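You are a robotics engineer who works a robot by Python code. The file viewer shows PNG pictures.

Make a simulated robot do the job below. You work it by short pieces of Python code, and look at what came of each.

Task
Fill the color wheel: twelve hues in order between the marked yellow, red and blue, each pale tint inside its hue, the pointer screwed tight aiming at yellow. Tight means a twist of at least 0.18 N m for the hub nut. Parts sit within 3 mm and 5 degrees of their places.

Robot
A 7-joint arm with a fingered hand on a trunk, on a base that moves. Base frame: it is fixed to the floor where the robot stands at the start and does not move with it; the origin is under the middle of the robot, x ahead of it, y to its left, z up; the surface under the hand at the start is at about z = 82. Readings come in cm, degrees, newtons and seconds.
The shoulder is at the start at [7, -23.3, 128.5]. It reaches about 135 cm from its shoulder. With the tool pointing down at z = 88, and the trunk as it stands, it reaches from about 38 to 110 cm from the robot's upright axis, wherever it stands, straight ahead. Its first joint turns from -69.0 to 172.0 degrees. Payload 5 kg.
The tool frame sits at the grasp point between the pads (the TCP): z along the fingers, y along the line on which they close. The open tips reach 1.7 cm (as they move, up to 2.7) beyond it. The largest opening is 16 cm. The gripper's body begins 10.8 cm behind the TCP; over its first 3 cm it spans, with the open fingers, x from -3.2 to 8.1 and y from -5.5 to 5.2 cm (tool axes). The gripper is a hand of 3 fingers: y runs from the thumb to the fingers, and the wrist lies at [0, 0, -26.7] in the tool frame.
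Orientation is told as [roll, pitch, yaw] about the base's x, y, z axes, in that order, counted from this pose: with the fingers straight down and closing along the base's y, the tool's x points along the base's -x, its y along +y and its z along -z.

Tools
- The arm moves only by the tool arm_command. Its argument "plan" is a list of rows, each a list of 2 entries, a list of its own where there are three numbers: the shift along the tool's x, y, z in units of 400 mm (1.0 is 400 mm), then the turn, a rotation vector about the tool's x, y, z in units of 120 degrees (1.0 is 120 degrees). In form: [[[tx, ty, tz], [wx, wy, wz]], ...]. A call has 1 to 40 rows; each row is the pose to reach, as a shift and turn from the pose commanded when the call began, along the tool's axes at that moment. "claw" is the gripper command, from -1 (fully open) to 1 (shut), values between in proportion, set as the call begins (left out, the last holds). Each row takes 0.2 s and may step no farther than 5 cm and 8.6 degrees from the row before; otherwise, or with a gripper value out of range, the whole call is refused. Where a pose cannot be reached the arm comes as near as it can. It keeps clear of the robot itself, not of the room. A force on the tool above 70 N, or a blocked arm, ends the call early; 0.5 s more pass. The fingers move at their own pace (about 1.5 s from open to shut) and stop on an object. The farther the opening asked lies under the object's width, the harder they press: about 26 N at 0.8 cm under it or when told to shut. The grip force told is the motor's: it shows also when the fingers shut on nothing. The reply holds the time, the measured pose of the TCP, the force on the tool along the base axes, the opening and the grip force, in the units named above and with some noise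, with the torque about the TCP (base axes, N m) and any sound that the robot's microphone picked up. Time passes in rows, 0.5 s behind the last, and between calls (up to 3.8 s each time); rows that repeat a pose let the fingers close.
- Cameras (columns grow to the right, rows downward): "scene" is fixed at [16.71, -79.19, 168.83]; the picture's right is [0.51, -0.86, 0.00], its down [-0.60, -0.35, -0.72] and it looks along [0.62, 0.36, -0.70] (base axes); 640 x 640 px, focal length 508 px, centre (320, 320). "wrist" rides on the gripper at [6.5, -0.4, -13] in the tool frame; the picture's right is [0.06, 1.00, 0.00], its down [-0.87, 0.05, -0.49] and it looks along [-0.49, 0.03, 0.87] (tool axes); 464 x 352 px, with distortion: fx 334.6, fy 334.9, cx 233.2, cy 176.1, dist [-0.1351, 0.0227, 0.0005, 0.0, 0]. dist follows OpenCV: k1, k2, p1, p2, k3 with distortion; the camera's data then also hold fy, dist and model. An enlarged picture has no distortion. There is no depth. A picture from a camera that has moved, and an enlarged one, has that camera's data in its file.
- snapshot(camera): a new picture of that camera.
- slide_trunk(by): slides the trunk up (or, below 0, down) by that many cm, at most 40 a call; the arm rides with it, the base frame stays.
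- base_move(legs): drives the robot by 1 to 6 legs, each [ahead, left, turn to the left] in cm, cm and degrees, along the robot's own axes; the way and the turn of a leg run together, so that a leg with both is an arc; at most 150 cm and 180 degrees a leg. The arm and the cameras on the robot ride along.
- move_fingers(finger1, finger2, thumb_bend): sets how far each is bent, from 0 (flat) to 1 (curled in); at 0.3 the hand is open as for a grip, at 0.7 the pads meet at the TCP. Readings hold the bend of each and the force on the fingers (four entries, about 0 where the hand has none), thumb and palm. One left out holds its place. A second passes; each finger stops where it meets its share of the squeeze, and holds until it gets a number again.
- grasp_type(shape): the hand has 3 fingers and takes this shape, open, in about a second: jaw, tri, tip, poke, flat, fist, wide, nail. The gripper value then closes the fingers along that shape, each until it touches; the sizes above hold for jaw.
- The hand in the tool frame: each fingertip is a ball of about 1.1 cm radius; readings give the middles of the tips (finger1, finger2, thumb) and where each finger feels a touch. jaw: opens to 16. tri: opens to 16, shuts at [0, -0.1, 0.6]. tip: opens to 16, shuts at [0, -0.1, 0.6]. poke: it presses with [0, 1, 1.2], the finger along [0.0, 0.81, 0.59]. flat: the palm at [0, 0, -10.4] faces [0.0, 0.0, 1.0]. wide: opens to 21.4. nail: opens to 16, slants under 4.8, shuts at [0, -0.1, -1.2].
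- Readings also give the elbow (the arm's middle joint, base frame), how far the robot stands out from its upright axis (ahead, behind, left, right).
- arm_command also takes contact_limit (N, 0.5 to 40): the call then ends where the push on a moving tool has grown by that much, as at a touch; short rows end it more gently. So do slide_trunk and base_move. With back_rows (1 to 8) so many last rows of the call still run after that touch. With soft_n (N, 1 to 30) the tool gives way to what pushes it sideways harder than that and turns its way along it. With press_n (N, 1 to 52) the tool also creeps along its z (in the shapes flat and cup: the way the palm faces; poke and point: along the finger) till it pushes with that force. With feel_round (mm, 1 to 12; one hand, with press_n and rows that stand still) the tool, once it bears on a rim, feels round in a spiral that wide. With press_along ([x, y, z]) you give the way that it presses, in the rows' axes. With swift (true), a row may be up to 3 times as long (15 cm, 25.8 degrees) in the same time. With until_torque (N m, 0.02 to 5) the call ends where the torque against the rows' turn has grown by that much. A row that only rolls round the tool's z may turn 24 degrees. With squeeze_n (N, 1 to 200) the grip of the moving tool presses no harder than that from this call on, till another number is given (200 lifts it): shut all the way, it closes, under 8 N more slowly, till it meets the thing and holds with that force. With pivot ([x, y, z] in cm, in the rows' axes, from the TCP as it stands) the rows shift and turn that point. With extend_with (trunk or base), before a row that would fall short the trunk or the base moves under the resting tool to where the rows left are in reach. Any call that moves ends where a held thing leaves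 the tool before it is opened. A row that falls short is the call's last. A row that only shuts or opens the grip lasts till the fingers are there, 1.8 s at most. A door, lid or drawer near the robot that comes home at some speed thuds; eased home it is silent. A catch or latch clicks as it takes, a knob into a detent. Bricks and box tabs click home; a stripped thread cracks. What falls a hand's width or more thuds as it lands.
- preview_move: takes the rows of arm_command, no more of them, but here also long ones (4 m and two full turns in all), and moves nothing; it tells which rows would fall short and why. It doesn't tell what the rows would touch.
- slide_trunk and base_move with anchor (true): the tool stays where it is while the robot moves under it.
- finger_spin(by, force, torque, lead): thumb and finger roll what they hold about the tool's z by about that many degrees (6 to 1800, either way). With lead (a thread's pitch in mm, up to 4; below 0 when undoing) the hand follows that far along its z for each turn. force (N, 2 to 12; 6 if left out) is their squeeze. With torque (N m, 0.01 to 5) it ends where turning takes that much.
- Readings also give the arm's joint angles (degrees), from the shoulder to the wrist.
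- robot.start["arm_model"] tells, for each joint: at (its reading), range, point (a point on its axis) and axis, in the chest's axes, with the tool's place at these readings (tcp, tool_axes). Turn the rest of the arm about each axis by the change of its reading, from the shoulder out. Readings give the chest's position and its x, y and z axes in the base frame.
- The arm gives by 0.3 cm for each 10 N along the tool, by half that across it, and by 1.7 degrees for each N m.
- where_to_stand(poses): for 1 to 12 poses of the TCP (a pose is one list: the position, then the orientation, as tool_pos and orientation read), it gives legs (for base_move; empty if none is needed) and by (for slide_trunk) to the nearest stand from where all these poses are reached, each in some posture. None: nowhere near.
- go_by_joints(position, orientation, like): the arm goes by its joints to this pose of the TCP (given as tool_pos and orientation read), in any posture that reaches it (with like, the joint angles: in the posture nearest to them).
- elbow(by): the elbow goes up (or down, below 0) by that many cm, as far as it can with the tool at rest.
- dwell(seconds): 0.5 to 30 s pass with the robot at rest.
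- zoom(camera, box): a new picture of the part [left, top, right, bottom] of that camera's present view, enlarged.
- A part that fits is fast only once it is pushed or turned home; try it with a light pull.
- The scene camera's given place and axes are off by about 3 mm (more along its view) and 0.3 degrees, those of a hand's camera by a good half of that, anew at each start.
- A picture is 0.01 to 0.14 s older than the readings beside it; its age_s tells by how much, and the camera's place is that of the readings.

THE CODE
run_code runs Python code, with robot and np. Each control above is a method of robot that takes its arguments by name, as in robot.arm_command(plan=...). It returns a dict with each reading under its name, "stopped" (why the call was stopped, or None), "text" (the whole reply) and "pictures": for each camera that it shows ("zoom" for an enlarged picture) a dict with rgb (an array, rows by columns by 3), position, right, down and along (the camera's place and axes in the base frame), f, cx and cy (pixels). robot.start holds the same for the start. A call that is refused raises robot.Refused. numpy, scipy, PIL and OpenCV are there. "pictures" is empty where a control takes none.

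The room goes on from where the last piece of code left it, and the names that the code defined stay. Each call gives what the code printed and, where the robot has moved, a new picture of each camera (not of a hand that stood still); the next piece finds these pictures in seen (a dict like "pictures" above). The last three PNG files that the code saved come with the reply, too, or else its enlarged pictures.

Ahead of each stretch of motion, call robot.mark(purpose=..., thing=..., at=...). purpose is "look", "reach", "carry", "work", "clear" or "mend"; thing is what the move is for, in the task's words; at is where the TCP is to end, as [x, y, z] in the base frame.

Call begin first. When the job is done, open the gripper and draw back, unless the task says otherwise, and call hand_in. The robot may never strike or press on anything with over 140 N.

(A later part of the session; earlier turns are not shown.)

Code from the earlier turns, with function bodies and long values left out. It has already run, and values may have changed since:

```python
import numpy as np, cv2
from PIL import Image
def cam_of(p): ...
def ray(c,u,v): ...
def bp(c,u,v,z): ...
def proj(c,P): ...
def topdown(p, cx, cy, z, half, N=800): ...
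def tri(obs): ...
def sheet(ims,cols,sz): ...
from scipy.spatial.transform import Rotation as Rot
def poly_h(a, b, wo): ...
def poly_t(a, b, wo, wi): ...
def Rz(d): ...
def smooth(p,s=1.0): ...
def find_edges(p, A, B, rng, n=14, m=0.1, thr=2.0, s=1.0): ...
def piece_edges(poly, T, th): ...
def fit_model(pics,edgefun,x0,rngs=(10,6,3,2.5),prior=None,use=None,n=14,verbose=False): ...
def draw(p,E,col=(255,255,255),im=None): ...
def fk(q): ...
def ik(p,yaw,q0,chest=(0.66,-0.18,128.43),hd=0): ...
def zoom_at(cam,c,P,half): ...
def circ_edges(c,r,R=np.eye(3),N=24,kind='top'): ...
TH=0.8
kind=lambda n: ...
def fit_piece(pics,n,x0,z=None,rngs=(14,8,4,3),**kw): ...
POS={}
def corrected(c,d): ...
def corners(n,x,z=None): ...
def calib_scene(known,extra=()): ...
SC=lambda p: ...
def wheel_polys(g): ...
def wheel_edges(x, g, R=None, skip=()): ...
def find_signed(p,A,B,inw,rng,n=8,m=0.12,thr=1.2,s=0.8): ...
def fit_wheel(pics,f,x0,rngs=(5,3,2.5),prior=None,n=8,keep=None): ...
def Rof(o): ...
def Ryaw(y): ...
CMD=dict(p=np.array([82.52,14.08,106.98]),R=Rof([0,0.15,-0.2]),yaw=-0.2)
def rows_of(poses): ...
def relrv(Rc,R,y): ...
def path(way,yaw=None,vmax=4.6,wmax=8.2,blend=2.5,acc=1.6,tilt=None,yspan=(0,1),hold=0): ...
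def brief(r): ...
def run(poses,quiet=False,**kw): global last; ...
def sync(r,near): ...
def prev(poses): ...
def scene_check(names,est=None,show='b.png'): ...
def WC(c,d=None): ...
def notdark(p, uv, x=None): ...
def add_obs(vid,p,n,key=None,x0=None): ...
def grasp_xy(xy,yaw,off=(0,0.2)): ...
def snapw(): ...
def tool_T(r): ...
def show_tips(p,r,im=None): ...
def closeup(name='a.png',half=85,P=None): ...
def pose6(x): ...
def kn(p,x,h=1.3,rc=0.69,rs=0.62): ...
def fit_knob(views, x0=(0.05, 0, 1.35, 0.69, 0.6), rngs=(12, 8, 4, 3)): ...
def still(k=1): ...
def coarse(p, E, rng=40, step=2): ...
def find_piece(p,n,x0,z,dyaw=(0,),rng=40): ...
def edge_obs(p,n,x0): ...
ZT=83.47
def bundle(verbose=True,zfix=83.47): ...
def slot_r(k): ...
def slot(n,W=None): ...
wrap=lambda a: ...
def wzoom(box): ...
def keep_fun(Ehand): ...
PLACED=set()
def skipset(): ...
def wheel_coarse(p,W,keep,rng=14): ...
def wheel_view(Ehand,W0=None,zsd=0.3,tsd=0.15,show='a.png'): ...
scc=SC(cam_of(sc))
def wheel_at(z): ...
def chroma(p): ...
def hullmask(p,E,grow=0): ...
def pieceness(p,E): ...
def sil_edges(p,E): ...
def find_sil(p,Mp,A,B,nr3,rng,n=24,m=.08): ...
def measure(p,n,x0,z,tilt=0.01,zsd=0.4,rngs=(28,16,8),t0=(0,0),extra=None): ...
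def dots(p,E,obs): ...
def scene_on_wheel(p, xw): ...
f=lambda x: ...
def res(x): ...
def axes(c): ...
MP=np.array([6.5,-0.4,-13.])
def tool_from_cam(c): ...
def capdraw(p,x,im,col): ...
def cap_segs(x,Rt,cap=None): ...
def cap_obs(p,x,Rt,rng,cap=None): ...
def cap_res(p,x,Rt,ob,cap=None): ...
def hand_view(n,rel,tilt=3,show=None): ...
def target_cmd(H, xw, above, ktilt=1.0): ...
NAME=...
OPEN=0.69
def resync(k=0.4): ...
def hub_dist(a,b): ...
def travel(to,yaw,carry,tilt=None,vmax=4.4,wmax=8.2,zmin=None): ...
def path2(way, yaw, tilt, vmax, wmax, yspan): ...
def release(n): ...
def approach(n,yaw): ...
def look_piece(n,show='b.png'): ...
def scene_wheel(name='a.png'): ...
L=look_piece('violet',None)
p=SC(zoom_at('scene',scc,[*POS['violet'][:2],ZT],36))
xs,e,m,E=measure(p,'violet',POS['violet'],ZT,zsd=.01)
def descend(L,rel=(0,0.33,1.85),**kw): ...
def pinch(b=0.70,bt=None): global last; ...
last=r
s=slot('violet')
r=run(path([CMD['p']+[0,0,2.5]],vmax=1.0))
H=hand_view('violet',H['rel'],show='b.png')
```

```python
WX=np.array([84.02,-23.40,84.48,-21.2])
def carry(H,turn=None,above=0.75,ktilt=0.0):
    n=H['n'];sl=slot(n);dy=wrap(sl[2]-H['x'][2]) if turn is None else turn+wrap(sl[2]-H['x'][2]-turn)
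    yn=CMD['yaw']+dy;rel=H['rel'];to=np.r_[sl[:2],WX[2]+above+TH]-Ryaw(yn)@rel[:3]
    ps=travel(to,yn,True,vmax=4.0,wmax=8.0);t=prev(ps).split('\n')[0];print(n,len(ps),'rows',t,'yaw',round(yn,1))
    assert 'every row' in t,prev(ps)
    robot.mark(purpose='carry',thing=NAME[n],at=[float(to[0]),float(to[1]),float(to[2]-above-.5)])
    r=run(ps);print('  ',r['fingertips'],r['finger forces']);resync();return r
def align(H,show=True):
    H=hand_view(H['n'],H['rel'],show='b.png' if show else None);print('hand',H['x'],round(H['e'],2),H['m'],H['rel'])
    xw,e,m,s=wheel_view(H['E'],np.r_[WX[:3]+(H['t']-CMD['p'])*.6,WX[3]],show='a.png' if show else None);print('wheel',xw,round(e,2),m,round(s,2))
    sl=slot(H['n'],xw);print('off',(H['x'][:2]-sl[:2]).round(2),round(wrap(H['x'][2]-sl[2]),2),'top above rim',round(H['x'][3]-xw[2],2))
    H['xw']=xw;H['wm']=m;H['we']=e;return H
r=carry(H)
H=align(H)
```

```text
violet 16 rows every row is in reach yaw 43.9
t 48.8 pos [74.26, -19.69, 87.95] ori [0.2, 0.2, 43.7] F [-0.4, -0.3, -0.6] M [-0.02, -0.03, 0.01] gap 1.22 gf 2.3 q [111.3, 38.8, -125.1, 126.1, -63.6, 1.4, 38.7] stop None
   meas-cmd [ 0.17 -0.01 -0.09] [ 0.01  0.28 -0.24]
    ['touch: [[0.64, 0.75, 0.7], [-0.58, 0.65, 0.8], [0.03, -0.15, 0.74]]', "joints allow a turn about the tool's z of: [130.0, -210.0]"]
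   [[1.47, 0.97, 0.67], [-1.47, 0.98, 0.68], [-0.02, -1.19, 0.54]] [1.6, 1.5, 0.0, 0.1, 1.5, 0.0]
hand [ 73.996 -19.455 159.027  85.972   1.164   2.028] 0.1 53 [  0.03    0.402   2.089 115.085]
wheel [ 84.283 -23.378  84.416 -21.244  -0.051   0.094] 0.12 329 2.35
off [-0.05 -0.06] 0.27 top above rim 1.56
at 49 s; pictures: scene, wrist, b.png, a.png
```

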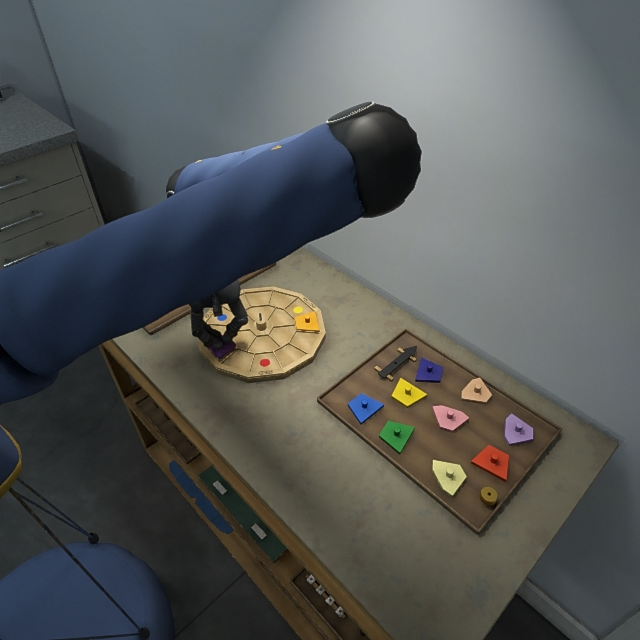

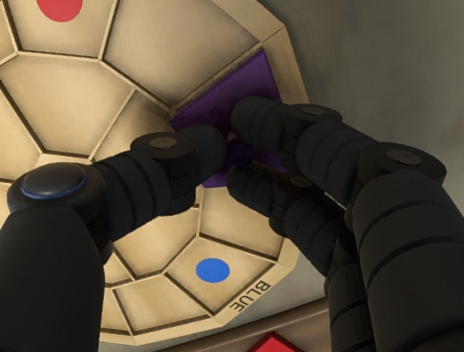

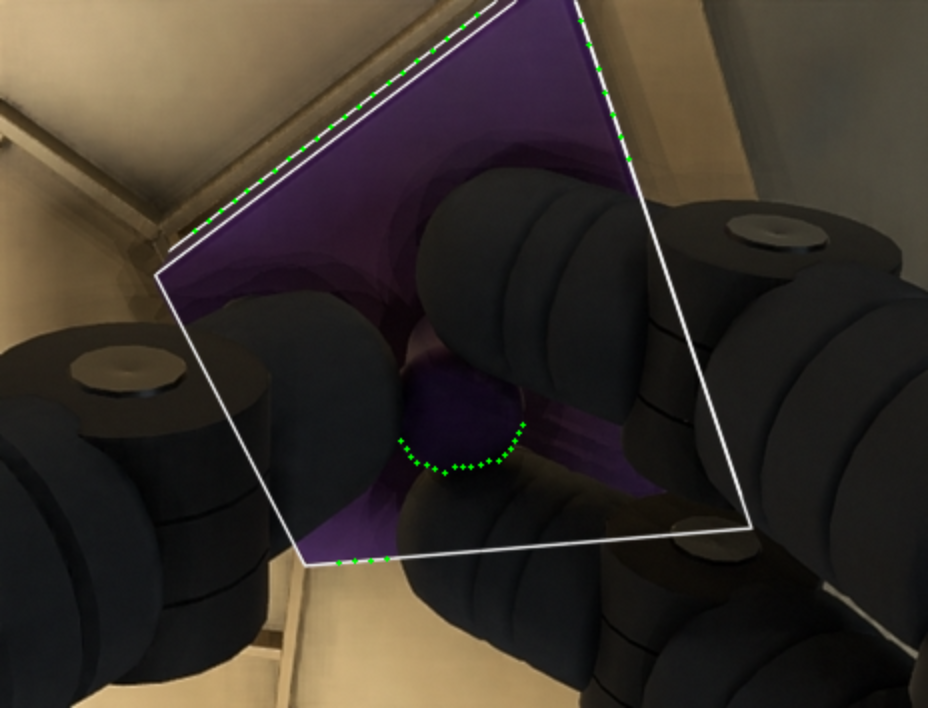

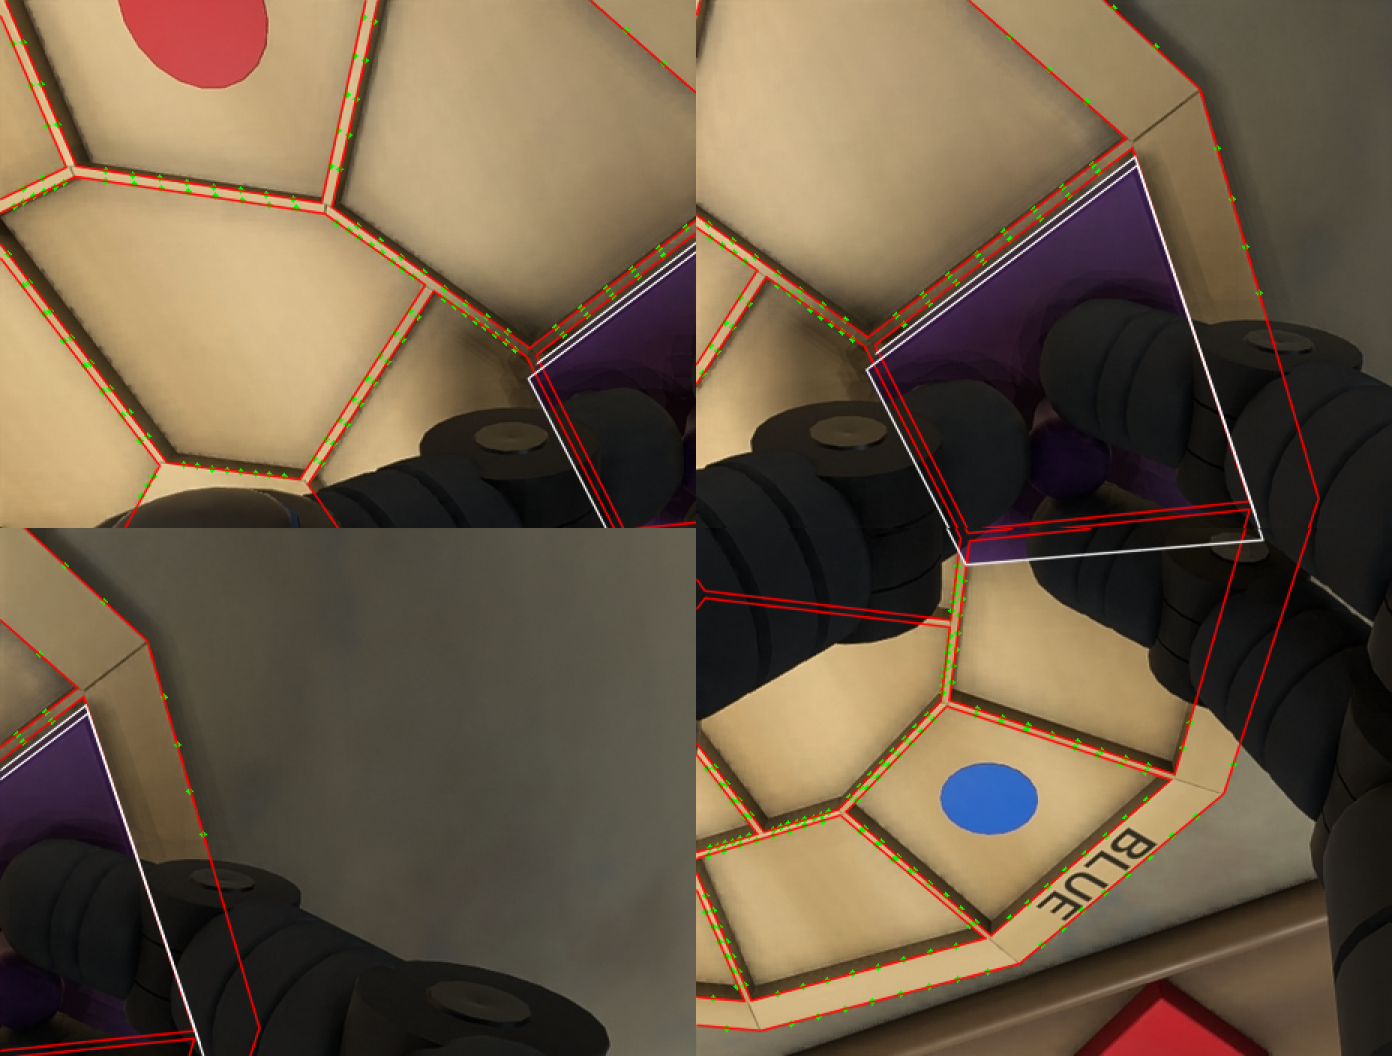

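```python
def insert(H,ktilt=0.8,depth=0.62,lim=2.5):
    pn,yn,tl=target_cmd(H,H['xw'],0.3,ktilt=ktilt)
    if pn[2]>CMD['p'][2]-.05: dz=pn[2]-(CMD['p'][2]-.05);pn[2]-=dz
    else: dz=0
    pe=pn+[0,0,-(0.3+depth-dz)];Rn=Rot.from_rotvec(np.radians(tl)).as_matrix()@Ryaw(yn)
    k=int(np.ceil(max(np.linalg.norm(pn-CMD['p'])/.4,abs(yn-CMD['yaw'])/2.5,2)));rv=Rot.from_matrix(Rn@CMD['R'].T).as_rotvec()
    ps=[(CMD['p']+(pn-CMD['p'])*a,Rot.from_rotvec(rv*a).as_matrix()@CMD['R'],CMD['yaw']+(yn-CMD['yaw'])*a) for a in np.arange(1,k+1)/k]
    ps+=[(pn+(pe-pn)*a,Rn,yn) for a in (.25,.5,.75,1.)]
    print('insert: shift',(pn-CMD['p']).round(2),'yaw',round(yn-CMD['yaw'],2),'tilt',tl.round(1),'end z',pe[2].round(2))
    off=np.array(last['tool_pos'])[2]-CMD['p'][2]
    r=run(ps,contact_limit=lim)
    if r['stopped']: CMD.update(p=np.array([pe[0],pe[1],np.clip(r['tool_pos'][2]-off*.5,pe[2],pn[2])]),R=Rn,yaw=yn)
    print('  ',r['finger forces']);return r
r=insert(H)
H=align(H)
Image.fromarray(zoom_at('scene',scc,H['x'][[0,1,3]],30)['rgb']).save('a.png')
```

```text
insert: shift [-0.    0.09 -0.44] yaw -0.27 tilt [-0.9 -1.6  0. ] end z 86.66
t 50.3 pos [74.22, -19.47, 86.74] ori [-1.5, -0.4, 43.7] F [-1.4, -0.5, 1.0] M [0.0, 0.02, 0.05] gap 1.24 gf 2.7 q [110.2, 38.0, -125.4, 126.7, -63.5, -1.9, 39.9] stop None
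   meas-cmd [0.06 0.14 0.08] [0.13 0.29 0.02]
    ['touch: [[0.7, 0.67, 0.71], [-0.6, 0.69, 0.67], [0.02, -0.19, 0.68]]', "joints allow a turn about the tool's z of: [130.0, -210.0]"]
   [2.4, 1.2, 0.1, 0.0, 1.7, 0.0]
hand [ 73.918 -19.293 158.619  84.842   0.627  -0.157] 0.13 53 [  0.06    0.402   1.955 114.947]
wheel [ 84.213 -23.313  84.435 -21.139  -0.083   0.106] 0.11 286 2.05
off [-0.05  0.06] -0.24 top above rim 0.41
at 50 s; pictures: scene, wrist, b.png, a.png
```

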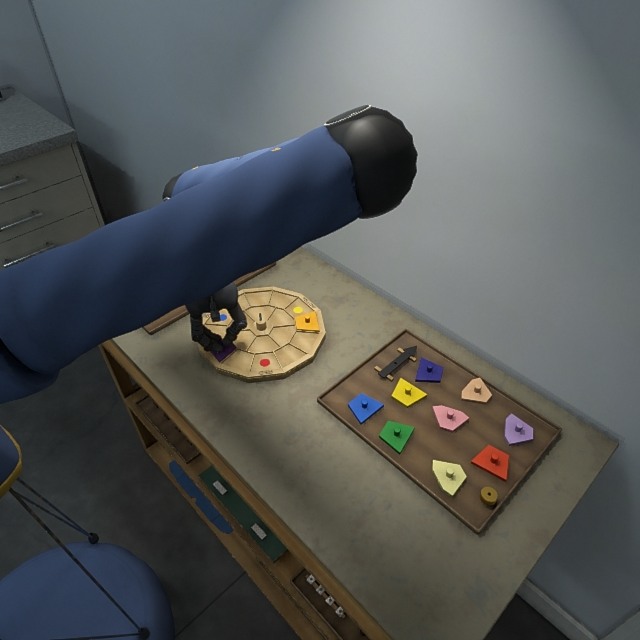

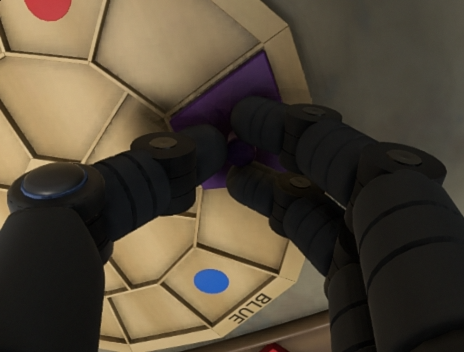

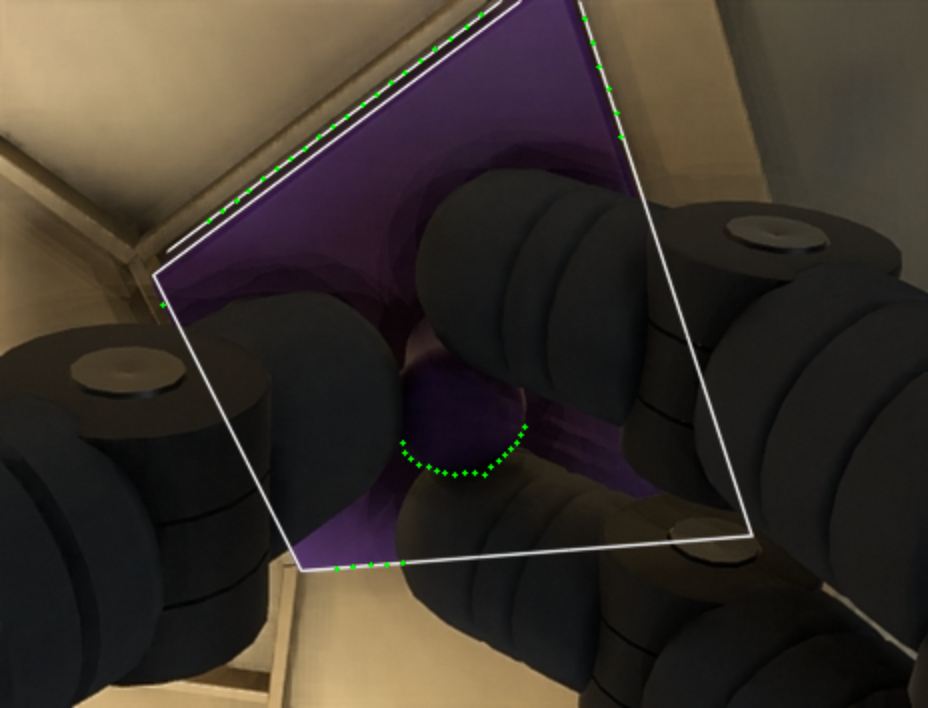

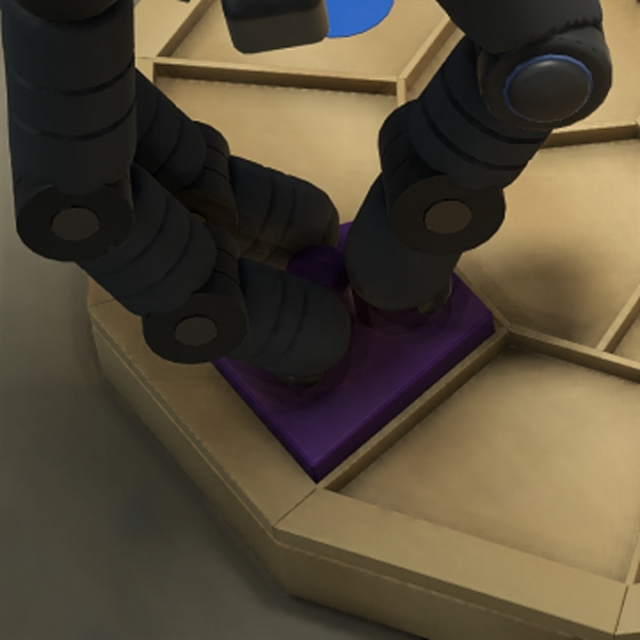

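```python
def release(n):
    robot.mark(purpose='clear',thing=NAME[n],at=[float(a) for a in CMD['p']+[0,0,.2]])
    r=run([(CMD['p']+[0,0,dz],CMD['R'],CMD['yaw']) for dz in (0.1,0.2)],claw=OPEN,squeeze_n=10);PLACED.add(n)
    print('  ',r['fingertips'],r['finger forces'],r['shape']);return r
r=release('violet')
r=approach('red',40)
L=look_piece('red')
scene_wheel()
```

```text
t 51.1 pos [74.19, -19.47, 86.9] ori [-1.5, -0.4, 43.7] F [0.5, -0.8, -0.4] M [0.02, 0.0, -0.01] gap 0.73 gf 0.0 q [110.3, 38.1, -125.4, 126.8, -63.6, -1.9, 39.9] stop None
   meas-cmd [0.03 0.14 0.04] [0.13 0.29 0.02]
    ["joints allow a turn about the tool's z of: [130.0, -210.0]"]
   [[1.53, 1.49, 0.57], [-1.51, 1.43, 0.6], [0.03, -1.69, 0.62]] [0.1, 0.1, 0.0, 0.1, 0.1, 0.0] tip
red 12 rows every row is in reach
t 54.2 pos [87.52, -0.32, 87.93] ori [-0.2, 0.1, 40.0] F [0.0, 0.4, 0.9] M [-0.01, 0.03, -0.03] gap 2.3 gf 0.1 q [106.4, 16.9, -119.1, 102.5, -63.5, 9.9, 43.8] stop None
   meas-cmd [-0.17  0.09 -0.07] [-0.22 -0.05  0.  ]
    ["joints allow a turn about the tool's z of: [130.0, -220.0]"]
see red [ 87.567   0.028 -74.147  83.483  -0.004   0.   ] e 0.07 m 66 vs [0.07 0.21 0.01] t-cmd [0.04 0.09 0.07]
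at 54 s; pictures: scene, wrist, b.png, a.png
```

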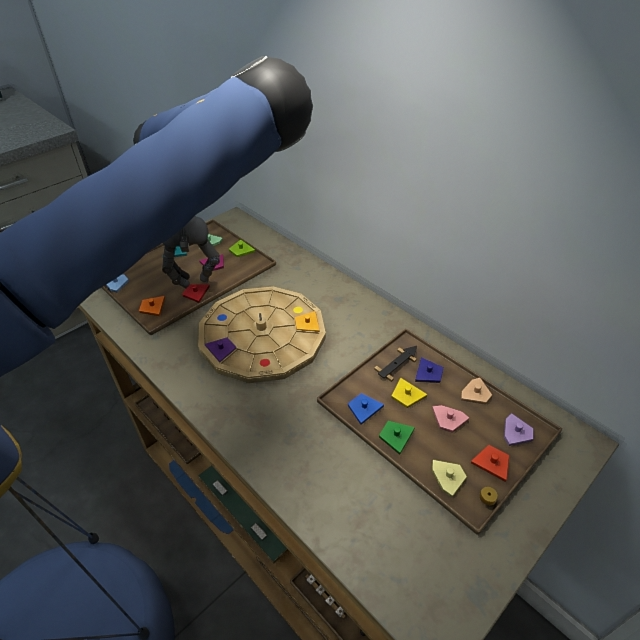

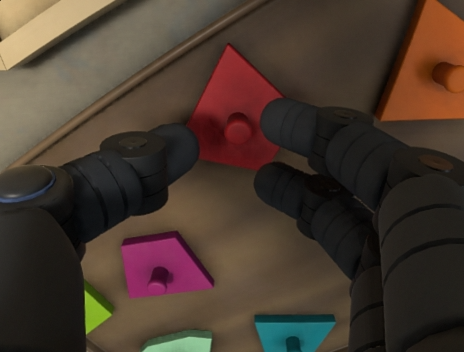

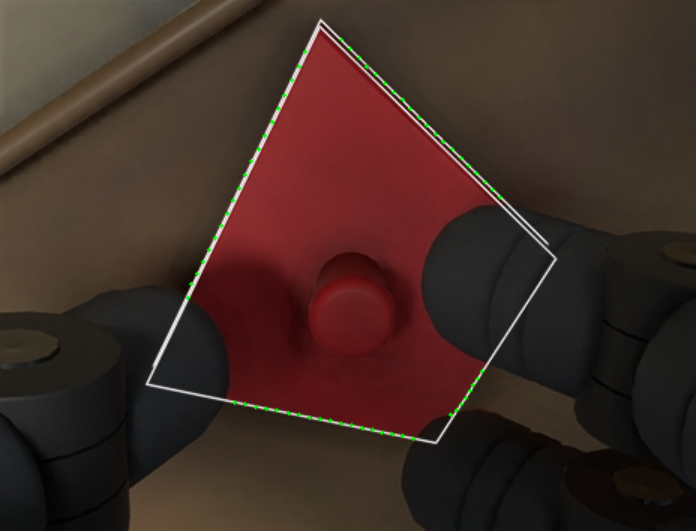

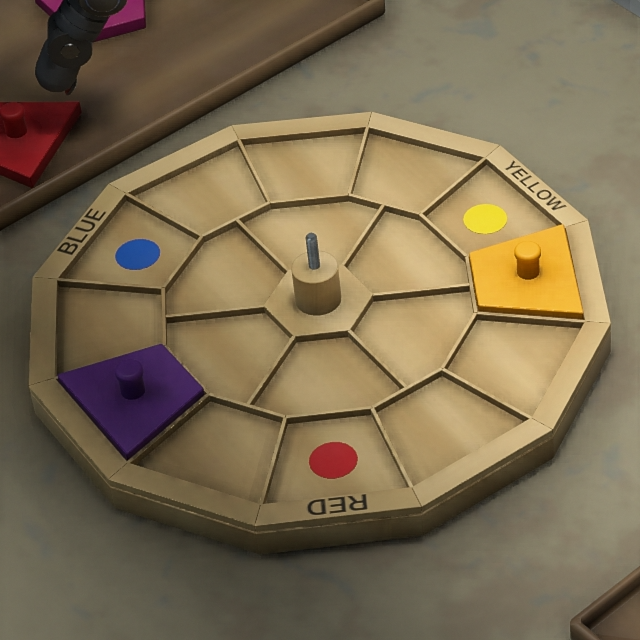

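```python
def descend(L,rel=(0,0.33,1.88),**kw):
    x=L['x'][[0,1,3]].copy();zv=x[2]+rel[2]+CMD['p'][2]-L['t'][2];zt=np.clip(.4*zv+.6*85.39,85.3,85.5)
    # keep the piece on its line of sight when its height is adjusted
    cam=L['t']+L['R']@MP;x=cam+(x-cam)*((x[2]+zt-zv)-cam[2])/(x[2]-cam[2])
    pn=CMD['p']+x-L['R']@np.array(rel)-L['t'];print('descend by',(pn-CMD['p']).round(2),'to',pn.round(2),'zv',round(zv,2))
    far=np.linalg.norm(pn[:2]-CMD['p'][:2])>.5
    return run(path([[pn[0],pn[1],CMD['p'][2]-(0.2 if far else 1.0)],pn],vmax=1.0,blend=.3,acc=1.2),**kw)
def pick(L):
    global last
    n=L['n'];assert L['m']>30 and L['e']<.5 and np.linalg.norm(L['x'][:2]-POS[n][:2])<.8
    descend(L);r=pinch();ff=np.array(r['finger forces'])[[0,1,4]]
    if ff.min()<0.7:
        r=last=robot.dwell(seconds=0.5);ff=np.array(r['finger forces'])[[0,1,4]];print('  later',r['fingertips'],ff)
    H=hand_view(n,[0,0.37,1.95,wrap(L['x'][2]-CMD['yaw'])],tilt=.5,show='c.png');print('held',H['x'],round(H['e'],2),H['m'],H['rel'])
    H['ok']=ff.min()>=0.6 and H['m']>30 and abs(H['rel'][0])<.25 and abs(H['rel'][1]-.35)<.35
    return H
H=pick(L)
if H['ok']:
    carry(H);H=align(H)
```

```text
descend by [ 0.07  0.04 -2.65] to [87.72 -0.33 85.35] zv 85.29
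t 55.4 pos [87.78, -0.32, 85.27] ori [-0.1, 0.0, 40.0] F [-0.9, 0.8, -0.1] M [0.02, 0.01, 0.05] gap 2.3 gf 0.1 q [104.4, 16.6, -119.7, 101.4, -62.7, 8.3, 43.2] stop None
   meas-cmd [ 0.06  0.01 -0.08] [-0.08 -0.06 -0.  ]
    ["joints allow a turn about the tool's z of: [130.0, -220.0]"]
pinch [[1.49, 1.39, 0.83], [-1.61, 1.23, 0.72], [0.02, -1.18, 0.46]] [1.0, 0.7, 0.0, 0.0, 0.7, 0.0] [0.68, 0.69, 0.7] [[1.19, 1.13, 1.49], [-0.68, 0.83, 0.71], [0.16, -0.11, 0.74]] gf 1.4 F [0.0, 0.6, 0.5]
held [ 87.446  -0.028 -72.32   83.545   0.735   0.022] 0.21 57 [   0.013    0.5      1.993 -112.32 ]
red 16 rows every row is in reach yaw -28.9
t 60.1 pos [75.21, -30.76, 88.04] ori [0.1, 0.2, -28.6] F [0.5, -0.1, -1.3] M [-0.01, -0.04, 0.0] gap 1.43 gf 1.8 q [109.8, 52.2, -122.4, 124.3, -69.8, 0.7, 97.3] stop None
   meas-cmd [-0.02 -0.03  0.02] [0.18 0.13 0.28]
    ['touch: [[0.71, 0.71, 0.81], [-0.59, 0.6, 0.78], [0.1, -0.28, 0.76]]', "joints allow a turn about the tool's z of: [70.0, -270.0]"]
   [[1.49, 1.04, 0.79], [-1.43, 0.64, 0.46], [0.05, -1.39, 0.46]] [1.4, 0.8, 0.0, 0.0, 0.8, 0.0]
hand [  75.441  -30.471 -137.607   86.023   -2.276   -0.642] 0.11 57 [   0.043    0.222    2.    -108.727]
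wheel [ 84.105 -23.355  84.336 -21.237   0.106   0.209] 0.13 223 2.3
off [-0.1  -0.24] 3.63 top above rim 1.69
at 60 s; pictures: scene, wrist, c.png, b.png, a.png
```

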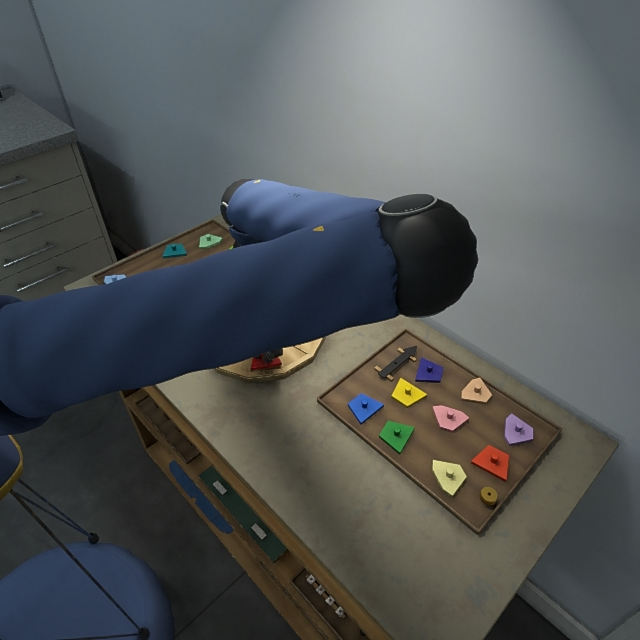

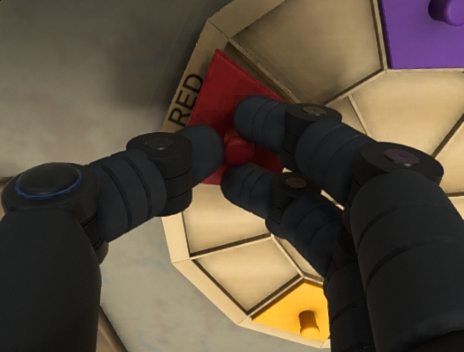

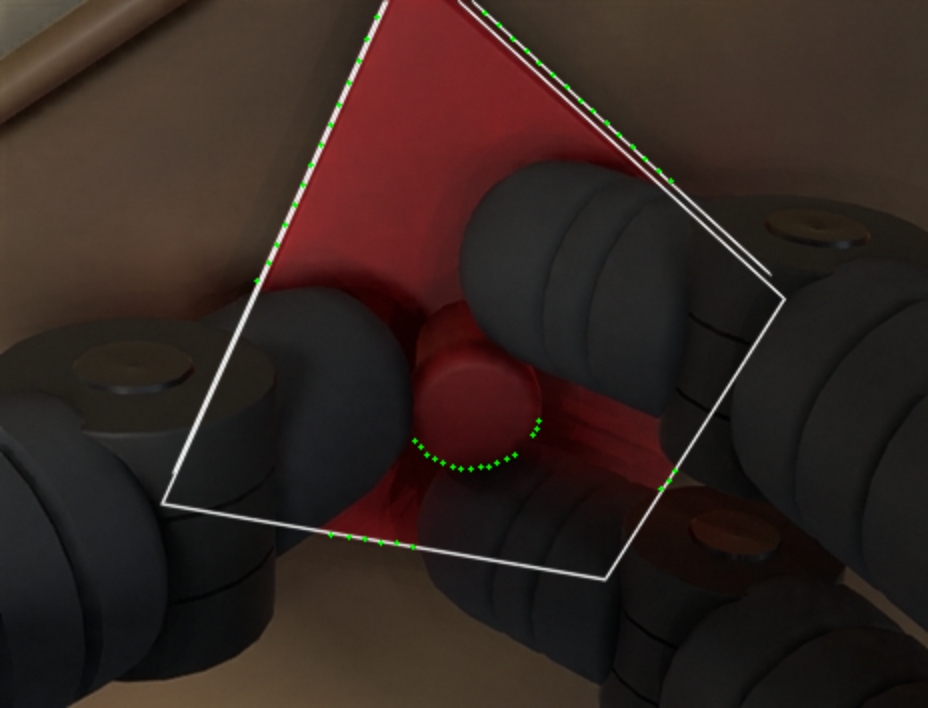

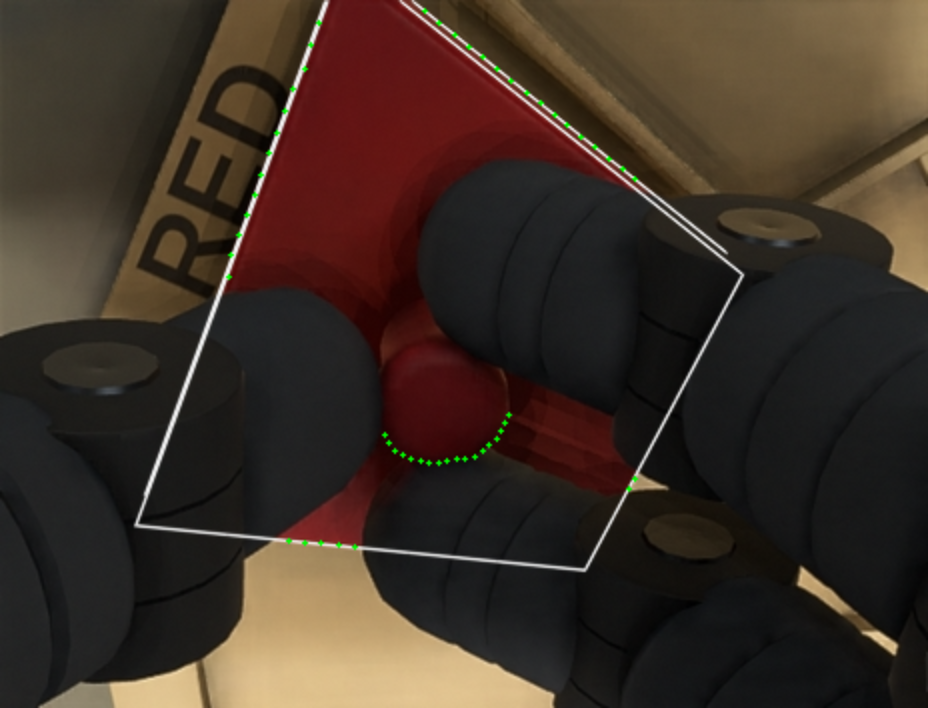

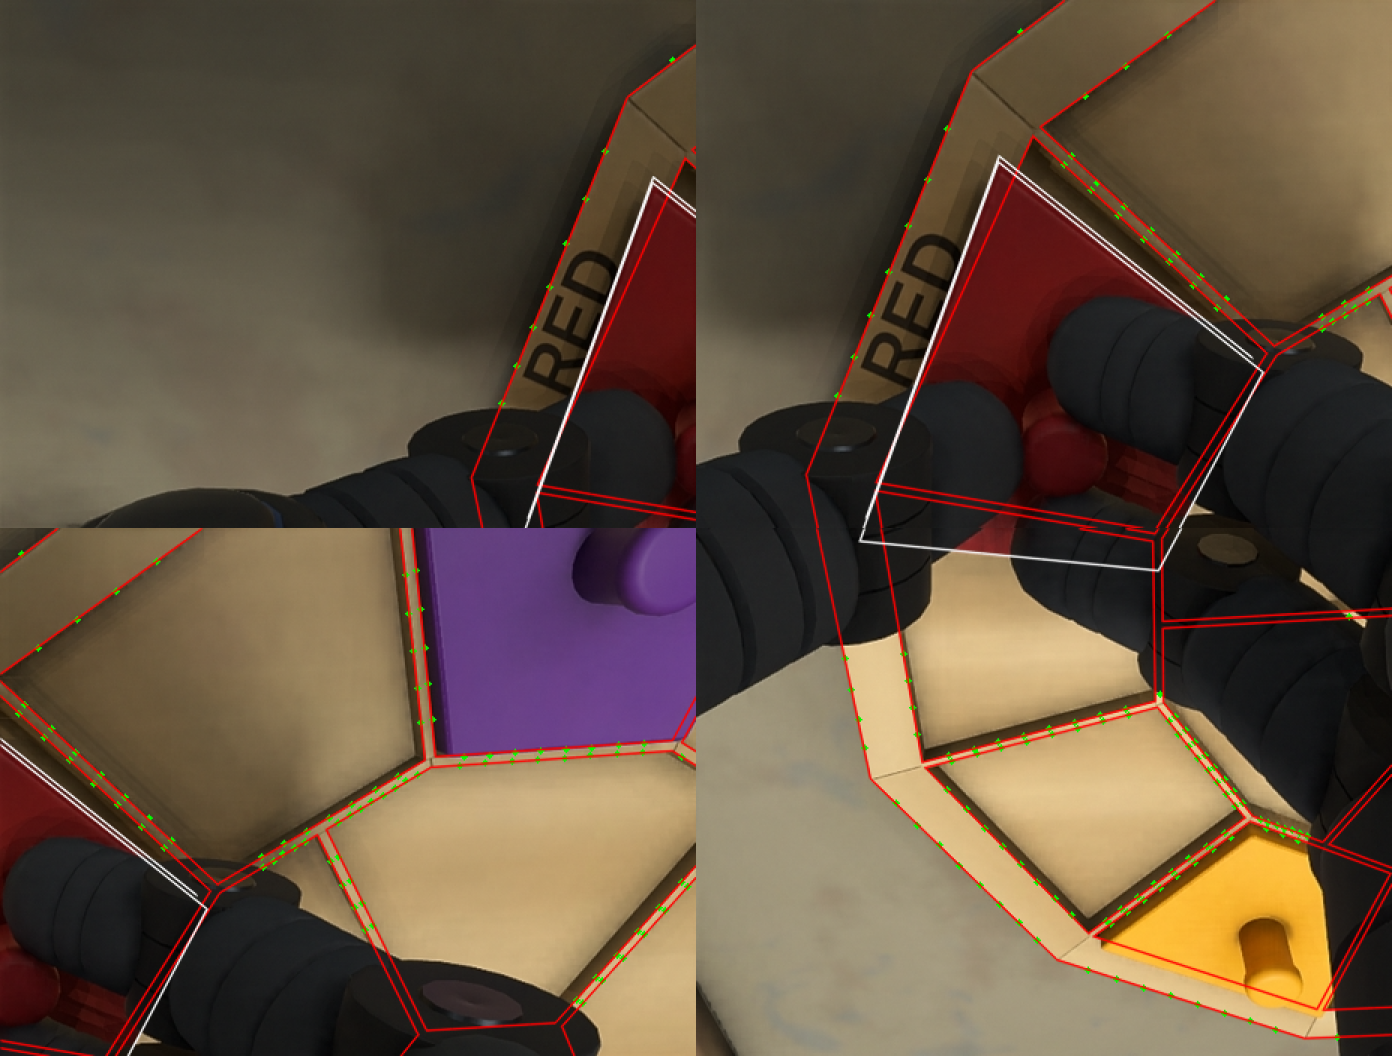

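```python
r=insert(H)
H=align(H,show=False)
def seat_pic(H,name='b.png'):
    Image.fromarray(cv2.resize(draw(H['p'],H['E']),None,fx=1.5,fy=1.5)).save(name)
seat_pic(H)
```

```text
insert: shift [ 0.1   0.19 -0.59] yaw -3.63 tilt [ 1.8  0.4 -0. ] end z 86.51
t 62.1 pos [75.3, -30.61, 86.77] ori [1.2, 1.1, -32.2] F [-1.3, -1.5, 1.6] M [0.01, -0.01, 0.01] gap 1.26 gf 4.2 q [108.1, 52.9, -122.0, 123.5, -68.5, 0.3, 99.6] stop stopped in row 6: the force on the tool changed by as much as was asked; the commanded pose now lies on the row's line, as far along as the tool got
   meas-cmd [0. 0. 0.] [0. 0. 0.]
    ['touch: [[0.76, 0.82, 1.39], -, [-0.01, -0.27, 0.7]]', "joints allow a turn about the tool's z of: [70.0, -270.0]", "stopped in row 6: the force on the tool changed by as much as was asked; the commanded pose now lies on the row's line, as far along as the tool got"]
   [3.9, 0.2, 0.1, 0.1, 4.9, 0.1]
hand [  75.622  -30.456 -141.202   84.791   -0.285   -0.611] 0.15 60 [  -0.061    0.307    2.094 -108.691]
wheel [ 84.096 -23.564  84.532 -21.259   0.015   0.199] 0.15 207 2.25
off [ 0.09 -0.02] 0.06 top above rim 0.26
at 62 s; pictures: scene, wrist, b.png
```

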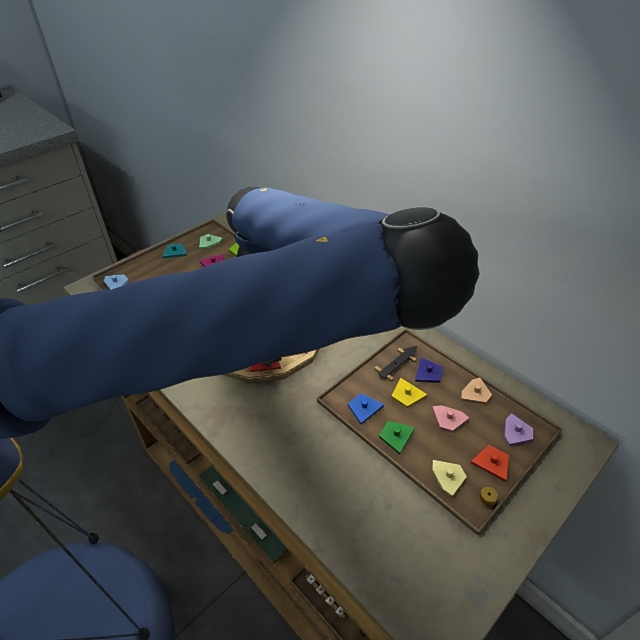

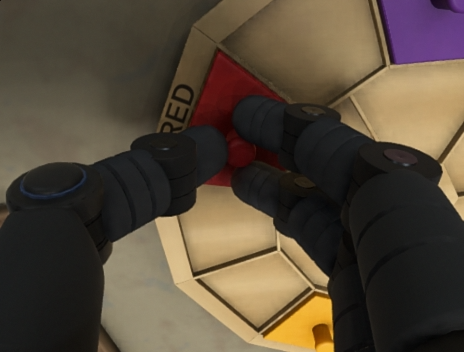

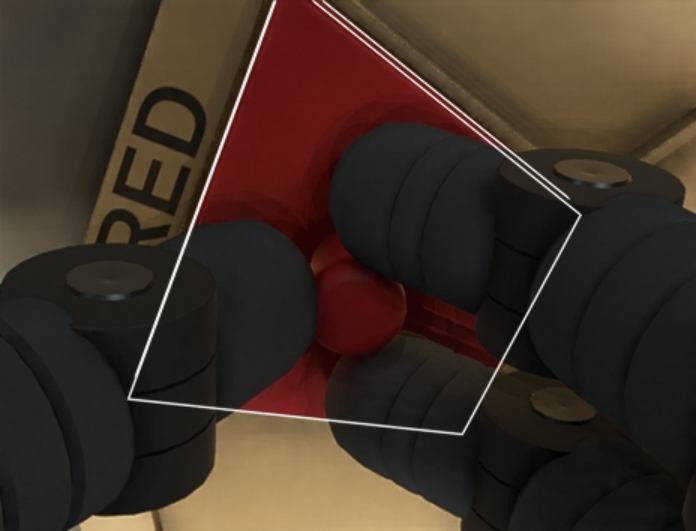

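```python
def release(n):
    robot.mark(purpose='clear',thing=NAME[n],at=[float(a) for a in CMD['p']+[0,0,.25]])
    r=run([(CMD['p']+[0,0,dz],CMD['R'],CMD['yaw']) for dz in (0.08,0.16,0.25)],claw=OPEN,squeeze_n=10,quiet=True);PLACED.add(n)
    print('released',n,r['fingertips'],r['finger forces'],r['contact_force'],r['stopped'])
    assert max(r['finger forces'])<.6 and r['finger_gap']>.6
    return r
ZG=85.43
def descend(L,rel=(0,0.33,1.92),**kw):
    x=L['x'][[0,1,3]].copy();zv=x[2]+rel[2]+CMD['p'][2]-L['t'][2];zt=np.clip(.4*zv+.6*ZG,ZG-.09,ZG+.09)
    cam=L['t']+L['R']@MP;x=cam+(x-cam)*((x[2]+zt-zv)-cam[2])/(x[2]-cam[2])
    pn=CMD['p']+x-L['R']@np.array(rel)-L['t'];print('descend by',(pn-CMD['p']).round(2),'to',pn.round(2),'zv',round(zv,2))
    far=np.linalg.norm(pn[:2]-CMD['p'][:2])>.5
    return run(path([[pn[0],pn[1],CMD['p'][2]-(0.2 if far else 1.0)],pn],vmax=1.0,blend=.3,acc=1.2),quiet=True,**kw)
def pick(L):
    global last
    n=L['n'];assert L['m']>30 and L['e']<.5 and np.linalg.norm(L['x'][:2]-POS[n][:2])<.8
    descend(L);r=pinch();ff=np.array(r['finger forces'])[[0,1,4]]
    if ff.min()<0.9:
        r=last=robot.dwell(seconds=0.5);ff=np.array(r['finger forces'])[[0,1,4]];print('  later',r['fingertips'],ff)
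    H=hand_view(n,[0,0.37,1.97,wrap(L['x'][2]-CMD['yaw'])],tilt=.5,show='c.png');print('held',H['x'],round(H['e'],2),H['m'],H['rel'])
    H['ok']=ff.min()>=0.6 and H['m']>30 and abs(H['rel'][0])<.25 and abs(H['rel'][1]-.35)<.35
    return H
def check_scene(n):
    # is the piece still where it was? (None if the arm hides it)
    p=SC(zoom_at('scene',scc,[*POS[n][:2],ZT],40))
    try: x,e,m,E=measure(p,n,POS[n],ZT,zsd=.01)
    except Exception as ex: print('scene',n,'hidden');return None
    print('scene',n,(x[:3]-POS[n]).round(2),round(e,2),m);return x,e,m
def fetch(n,yaw,turn=None):
    approach(n,yaw);L=look_piece(n);globals()['L']=L
    scene_wheel('w.png')
    H=pick(L)
    if H['ok']:
        carry(H,turn);H=align(H)
    return H
release('red');check_scene('rviolet')
H=fetch('rviolet',-30)
```

```text
released red [[1.56, 2.18, 0.73], [-1.51, 2.18, 0.69], [0.01, -2.24, 0.48]] [0.1, 0.0, 0.0, 0.0, 0.0, 0.1] [-0.5, -0.1, -0.2] None
scene rviolet [ 0.66 -0.44 -0.09] 0.06 22
rviolet 17 rows every row is in reach
t 67.1 pos [99.39, 3.51, 88.09] ori [0.1, 0.0, -29.9] F [-0.1, 0.8, -0.1] M [-0.02, 0.03, 0.03] gap 2.32 gf 0.1 q [101.3, 10.7, -115.0, 81.0, -68.9, 14.1, 100.4] stop None
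   meas-cmd [0.   0.12 0.09] [ 0.09 -0.05  0.1 ]
    ["joints allow a turn about the tool's z of: [70.0, -290.0]"]
see rviolet [99.381  3.763 55.235 83.449  0.011  0.015] e 0.18 m 66 vs [-0.15  0.11  0.  ] t-cmd [0.03 0.05 0.04]
descend by [-0.23 -0.   -2.65] to [99.17  3.43 85.39] zv 85.33
pinch [[1.43, 1.42, 0.68], [-1.53, 1.97, 0.74], [0.04, -0.81, 0.32]] [1.7, 2.0, 0.0, 0.0, 1.5, 0.0] [0.68, 0.65, 0.72] [[1.26, 1.15, 1.56], [-1.5, 1.65, 1.89], [-0.13, 0.35, 0.61]] gf 3.1 F [-0.5, 0.9, 3.2]
held [99.797  4.041 60.32  83.554 -0.246  0.05 ] 0.24 91 [-0.122  0.737  1.973 90.32 ]
at 70 s; pictures: scene, wrist, b.png, w.png, c.png
```

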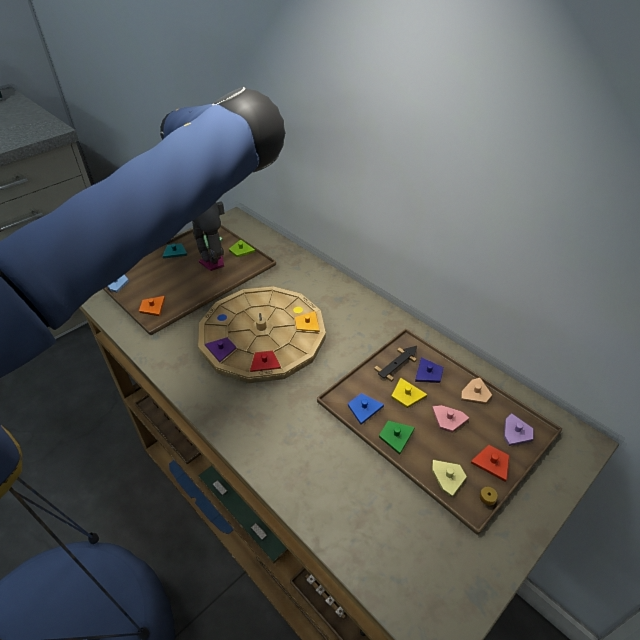

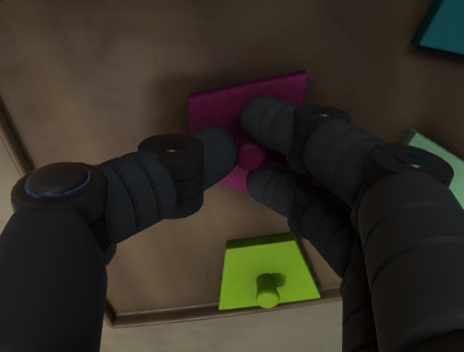

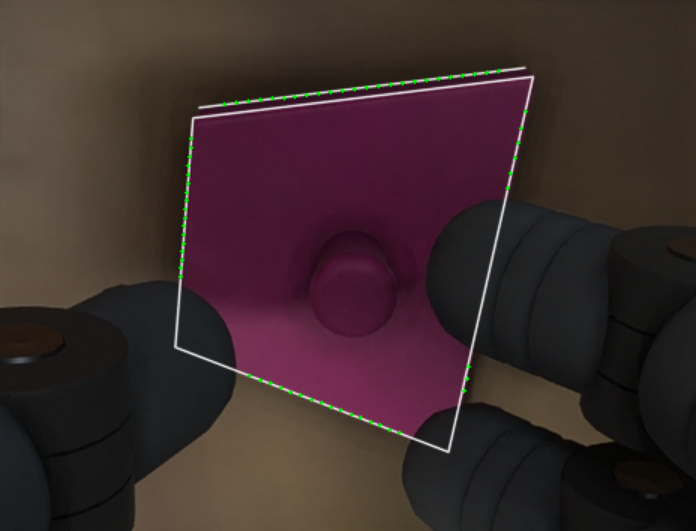

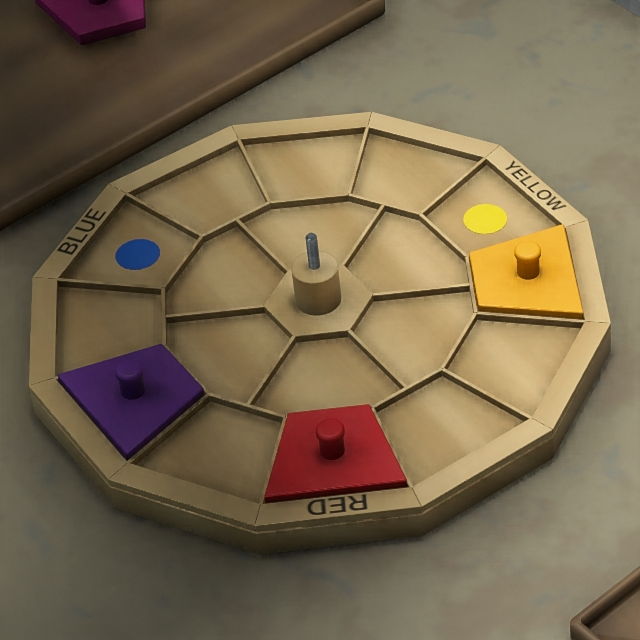

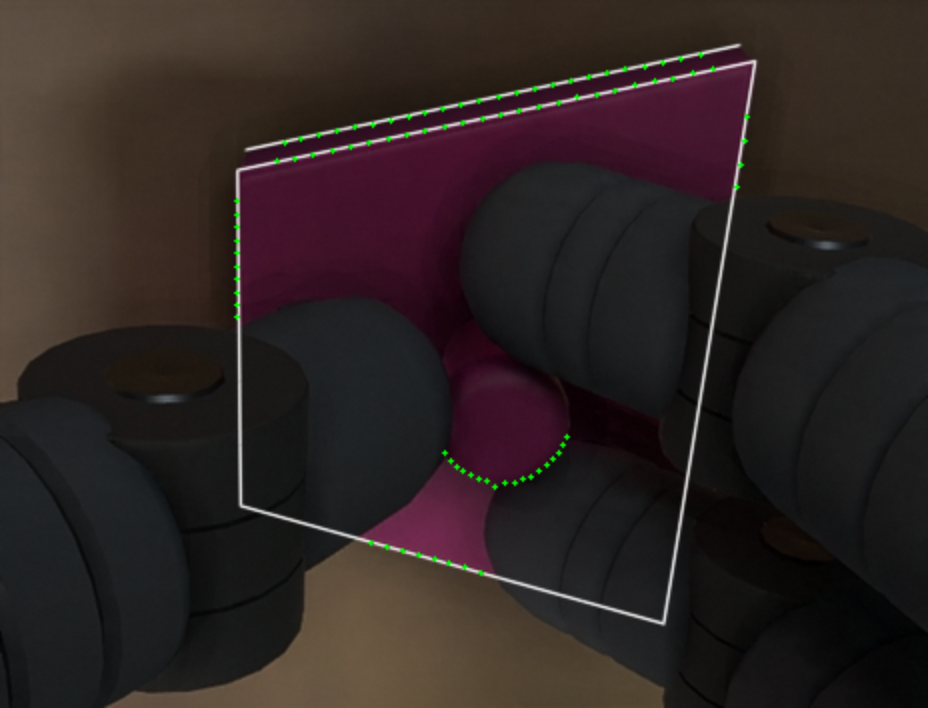

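```python
r=run([(CMD['p']+[0,0,0.15],CMD['R'],CMD['yaw'])]*2);print(r['fingertips'],r['finger forces'],r['bend'])
H=hand_view('rviolet',[0,0.45,2.05,H['rel'][3]],tilt=2,show='c.png');print('held',H['x'],round(H['e'],2),H['m'],H['rel'])
```

```text
t 70.8 pos [99.27, 3.5, 85.42] ori [0.1, 0.0, -29.9] F [0.3, 0.0, 0.9] M [0.07, 0.01, -0.02] gap 1.09 gf 0.3 q [100.0, 10.4, -116.1, 80.9, -67.3, 13.2, 100.7] stop stopped in row 2: the held thing left the tool; the commanded pose is now the measured one
   meas-cmd [0. 0. 0.] [0. 0. 0.]
    ["joints allow a turn about the tool's z of: [80.0, -290.0]", 'stopped in row 2: the held thing left the tool; the commanded pose is now the measured one']
[[1.54, 0.83, 0.67], [-1.53, 1.97, 0.74], [-0.05, -1.21, 0.44]] [0.2, 0.1, 0.1, 0.0, 0.0, 0.1] [0.7, 0.65, 0.7]
held [99.595  3.704 59.307 83.406 -1.572  0.562] 0.19 90 [-0.25   0.566  2.104 89.207]
at 71 s; pictures: scene, wrist, c.png
```

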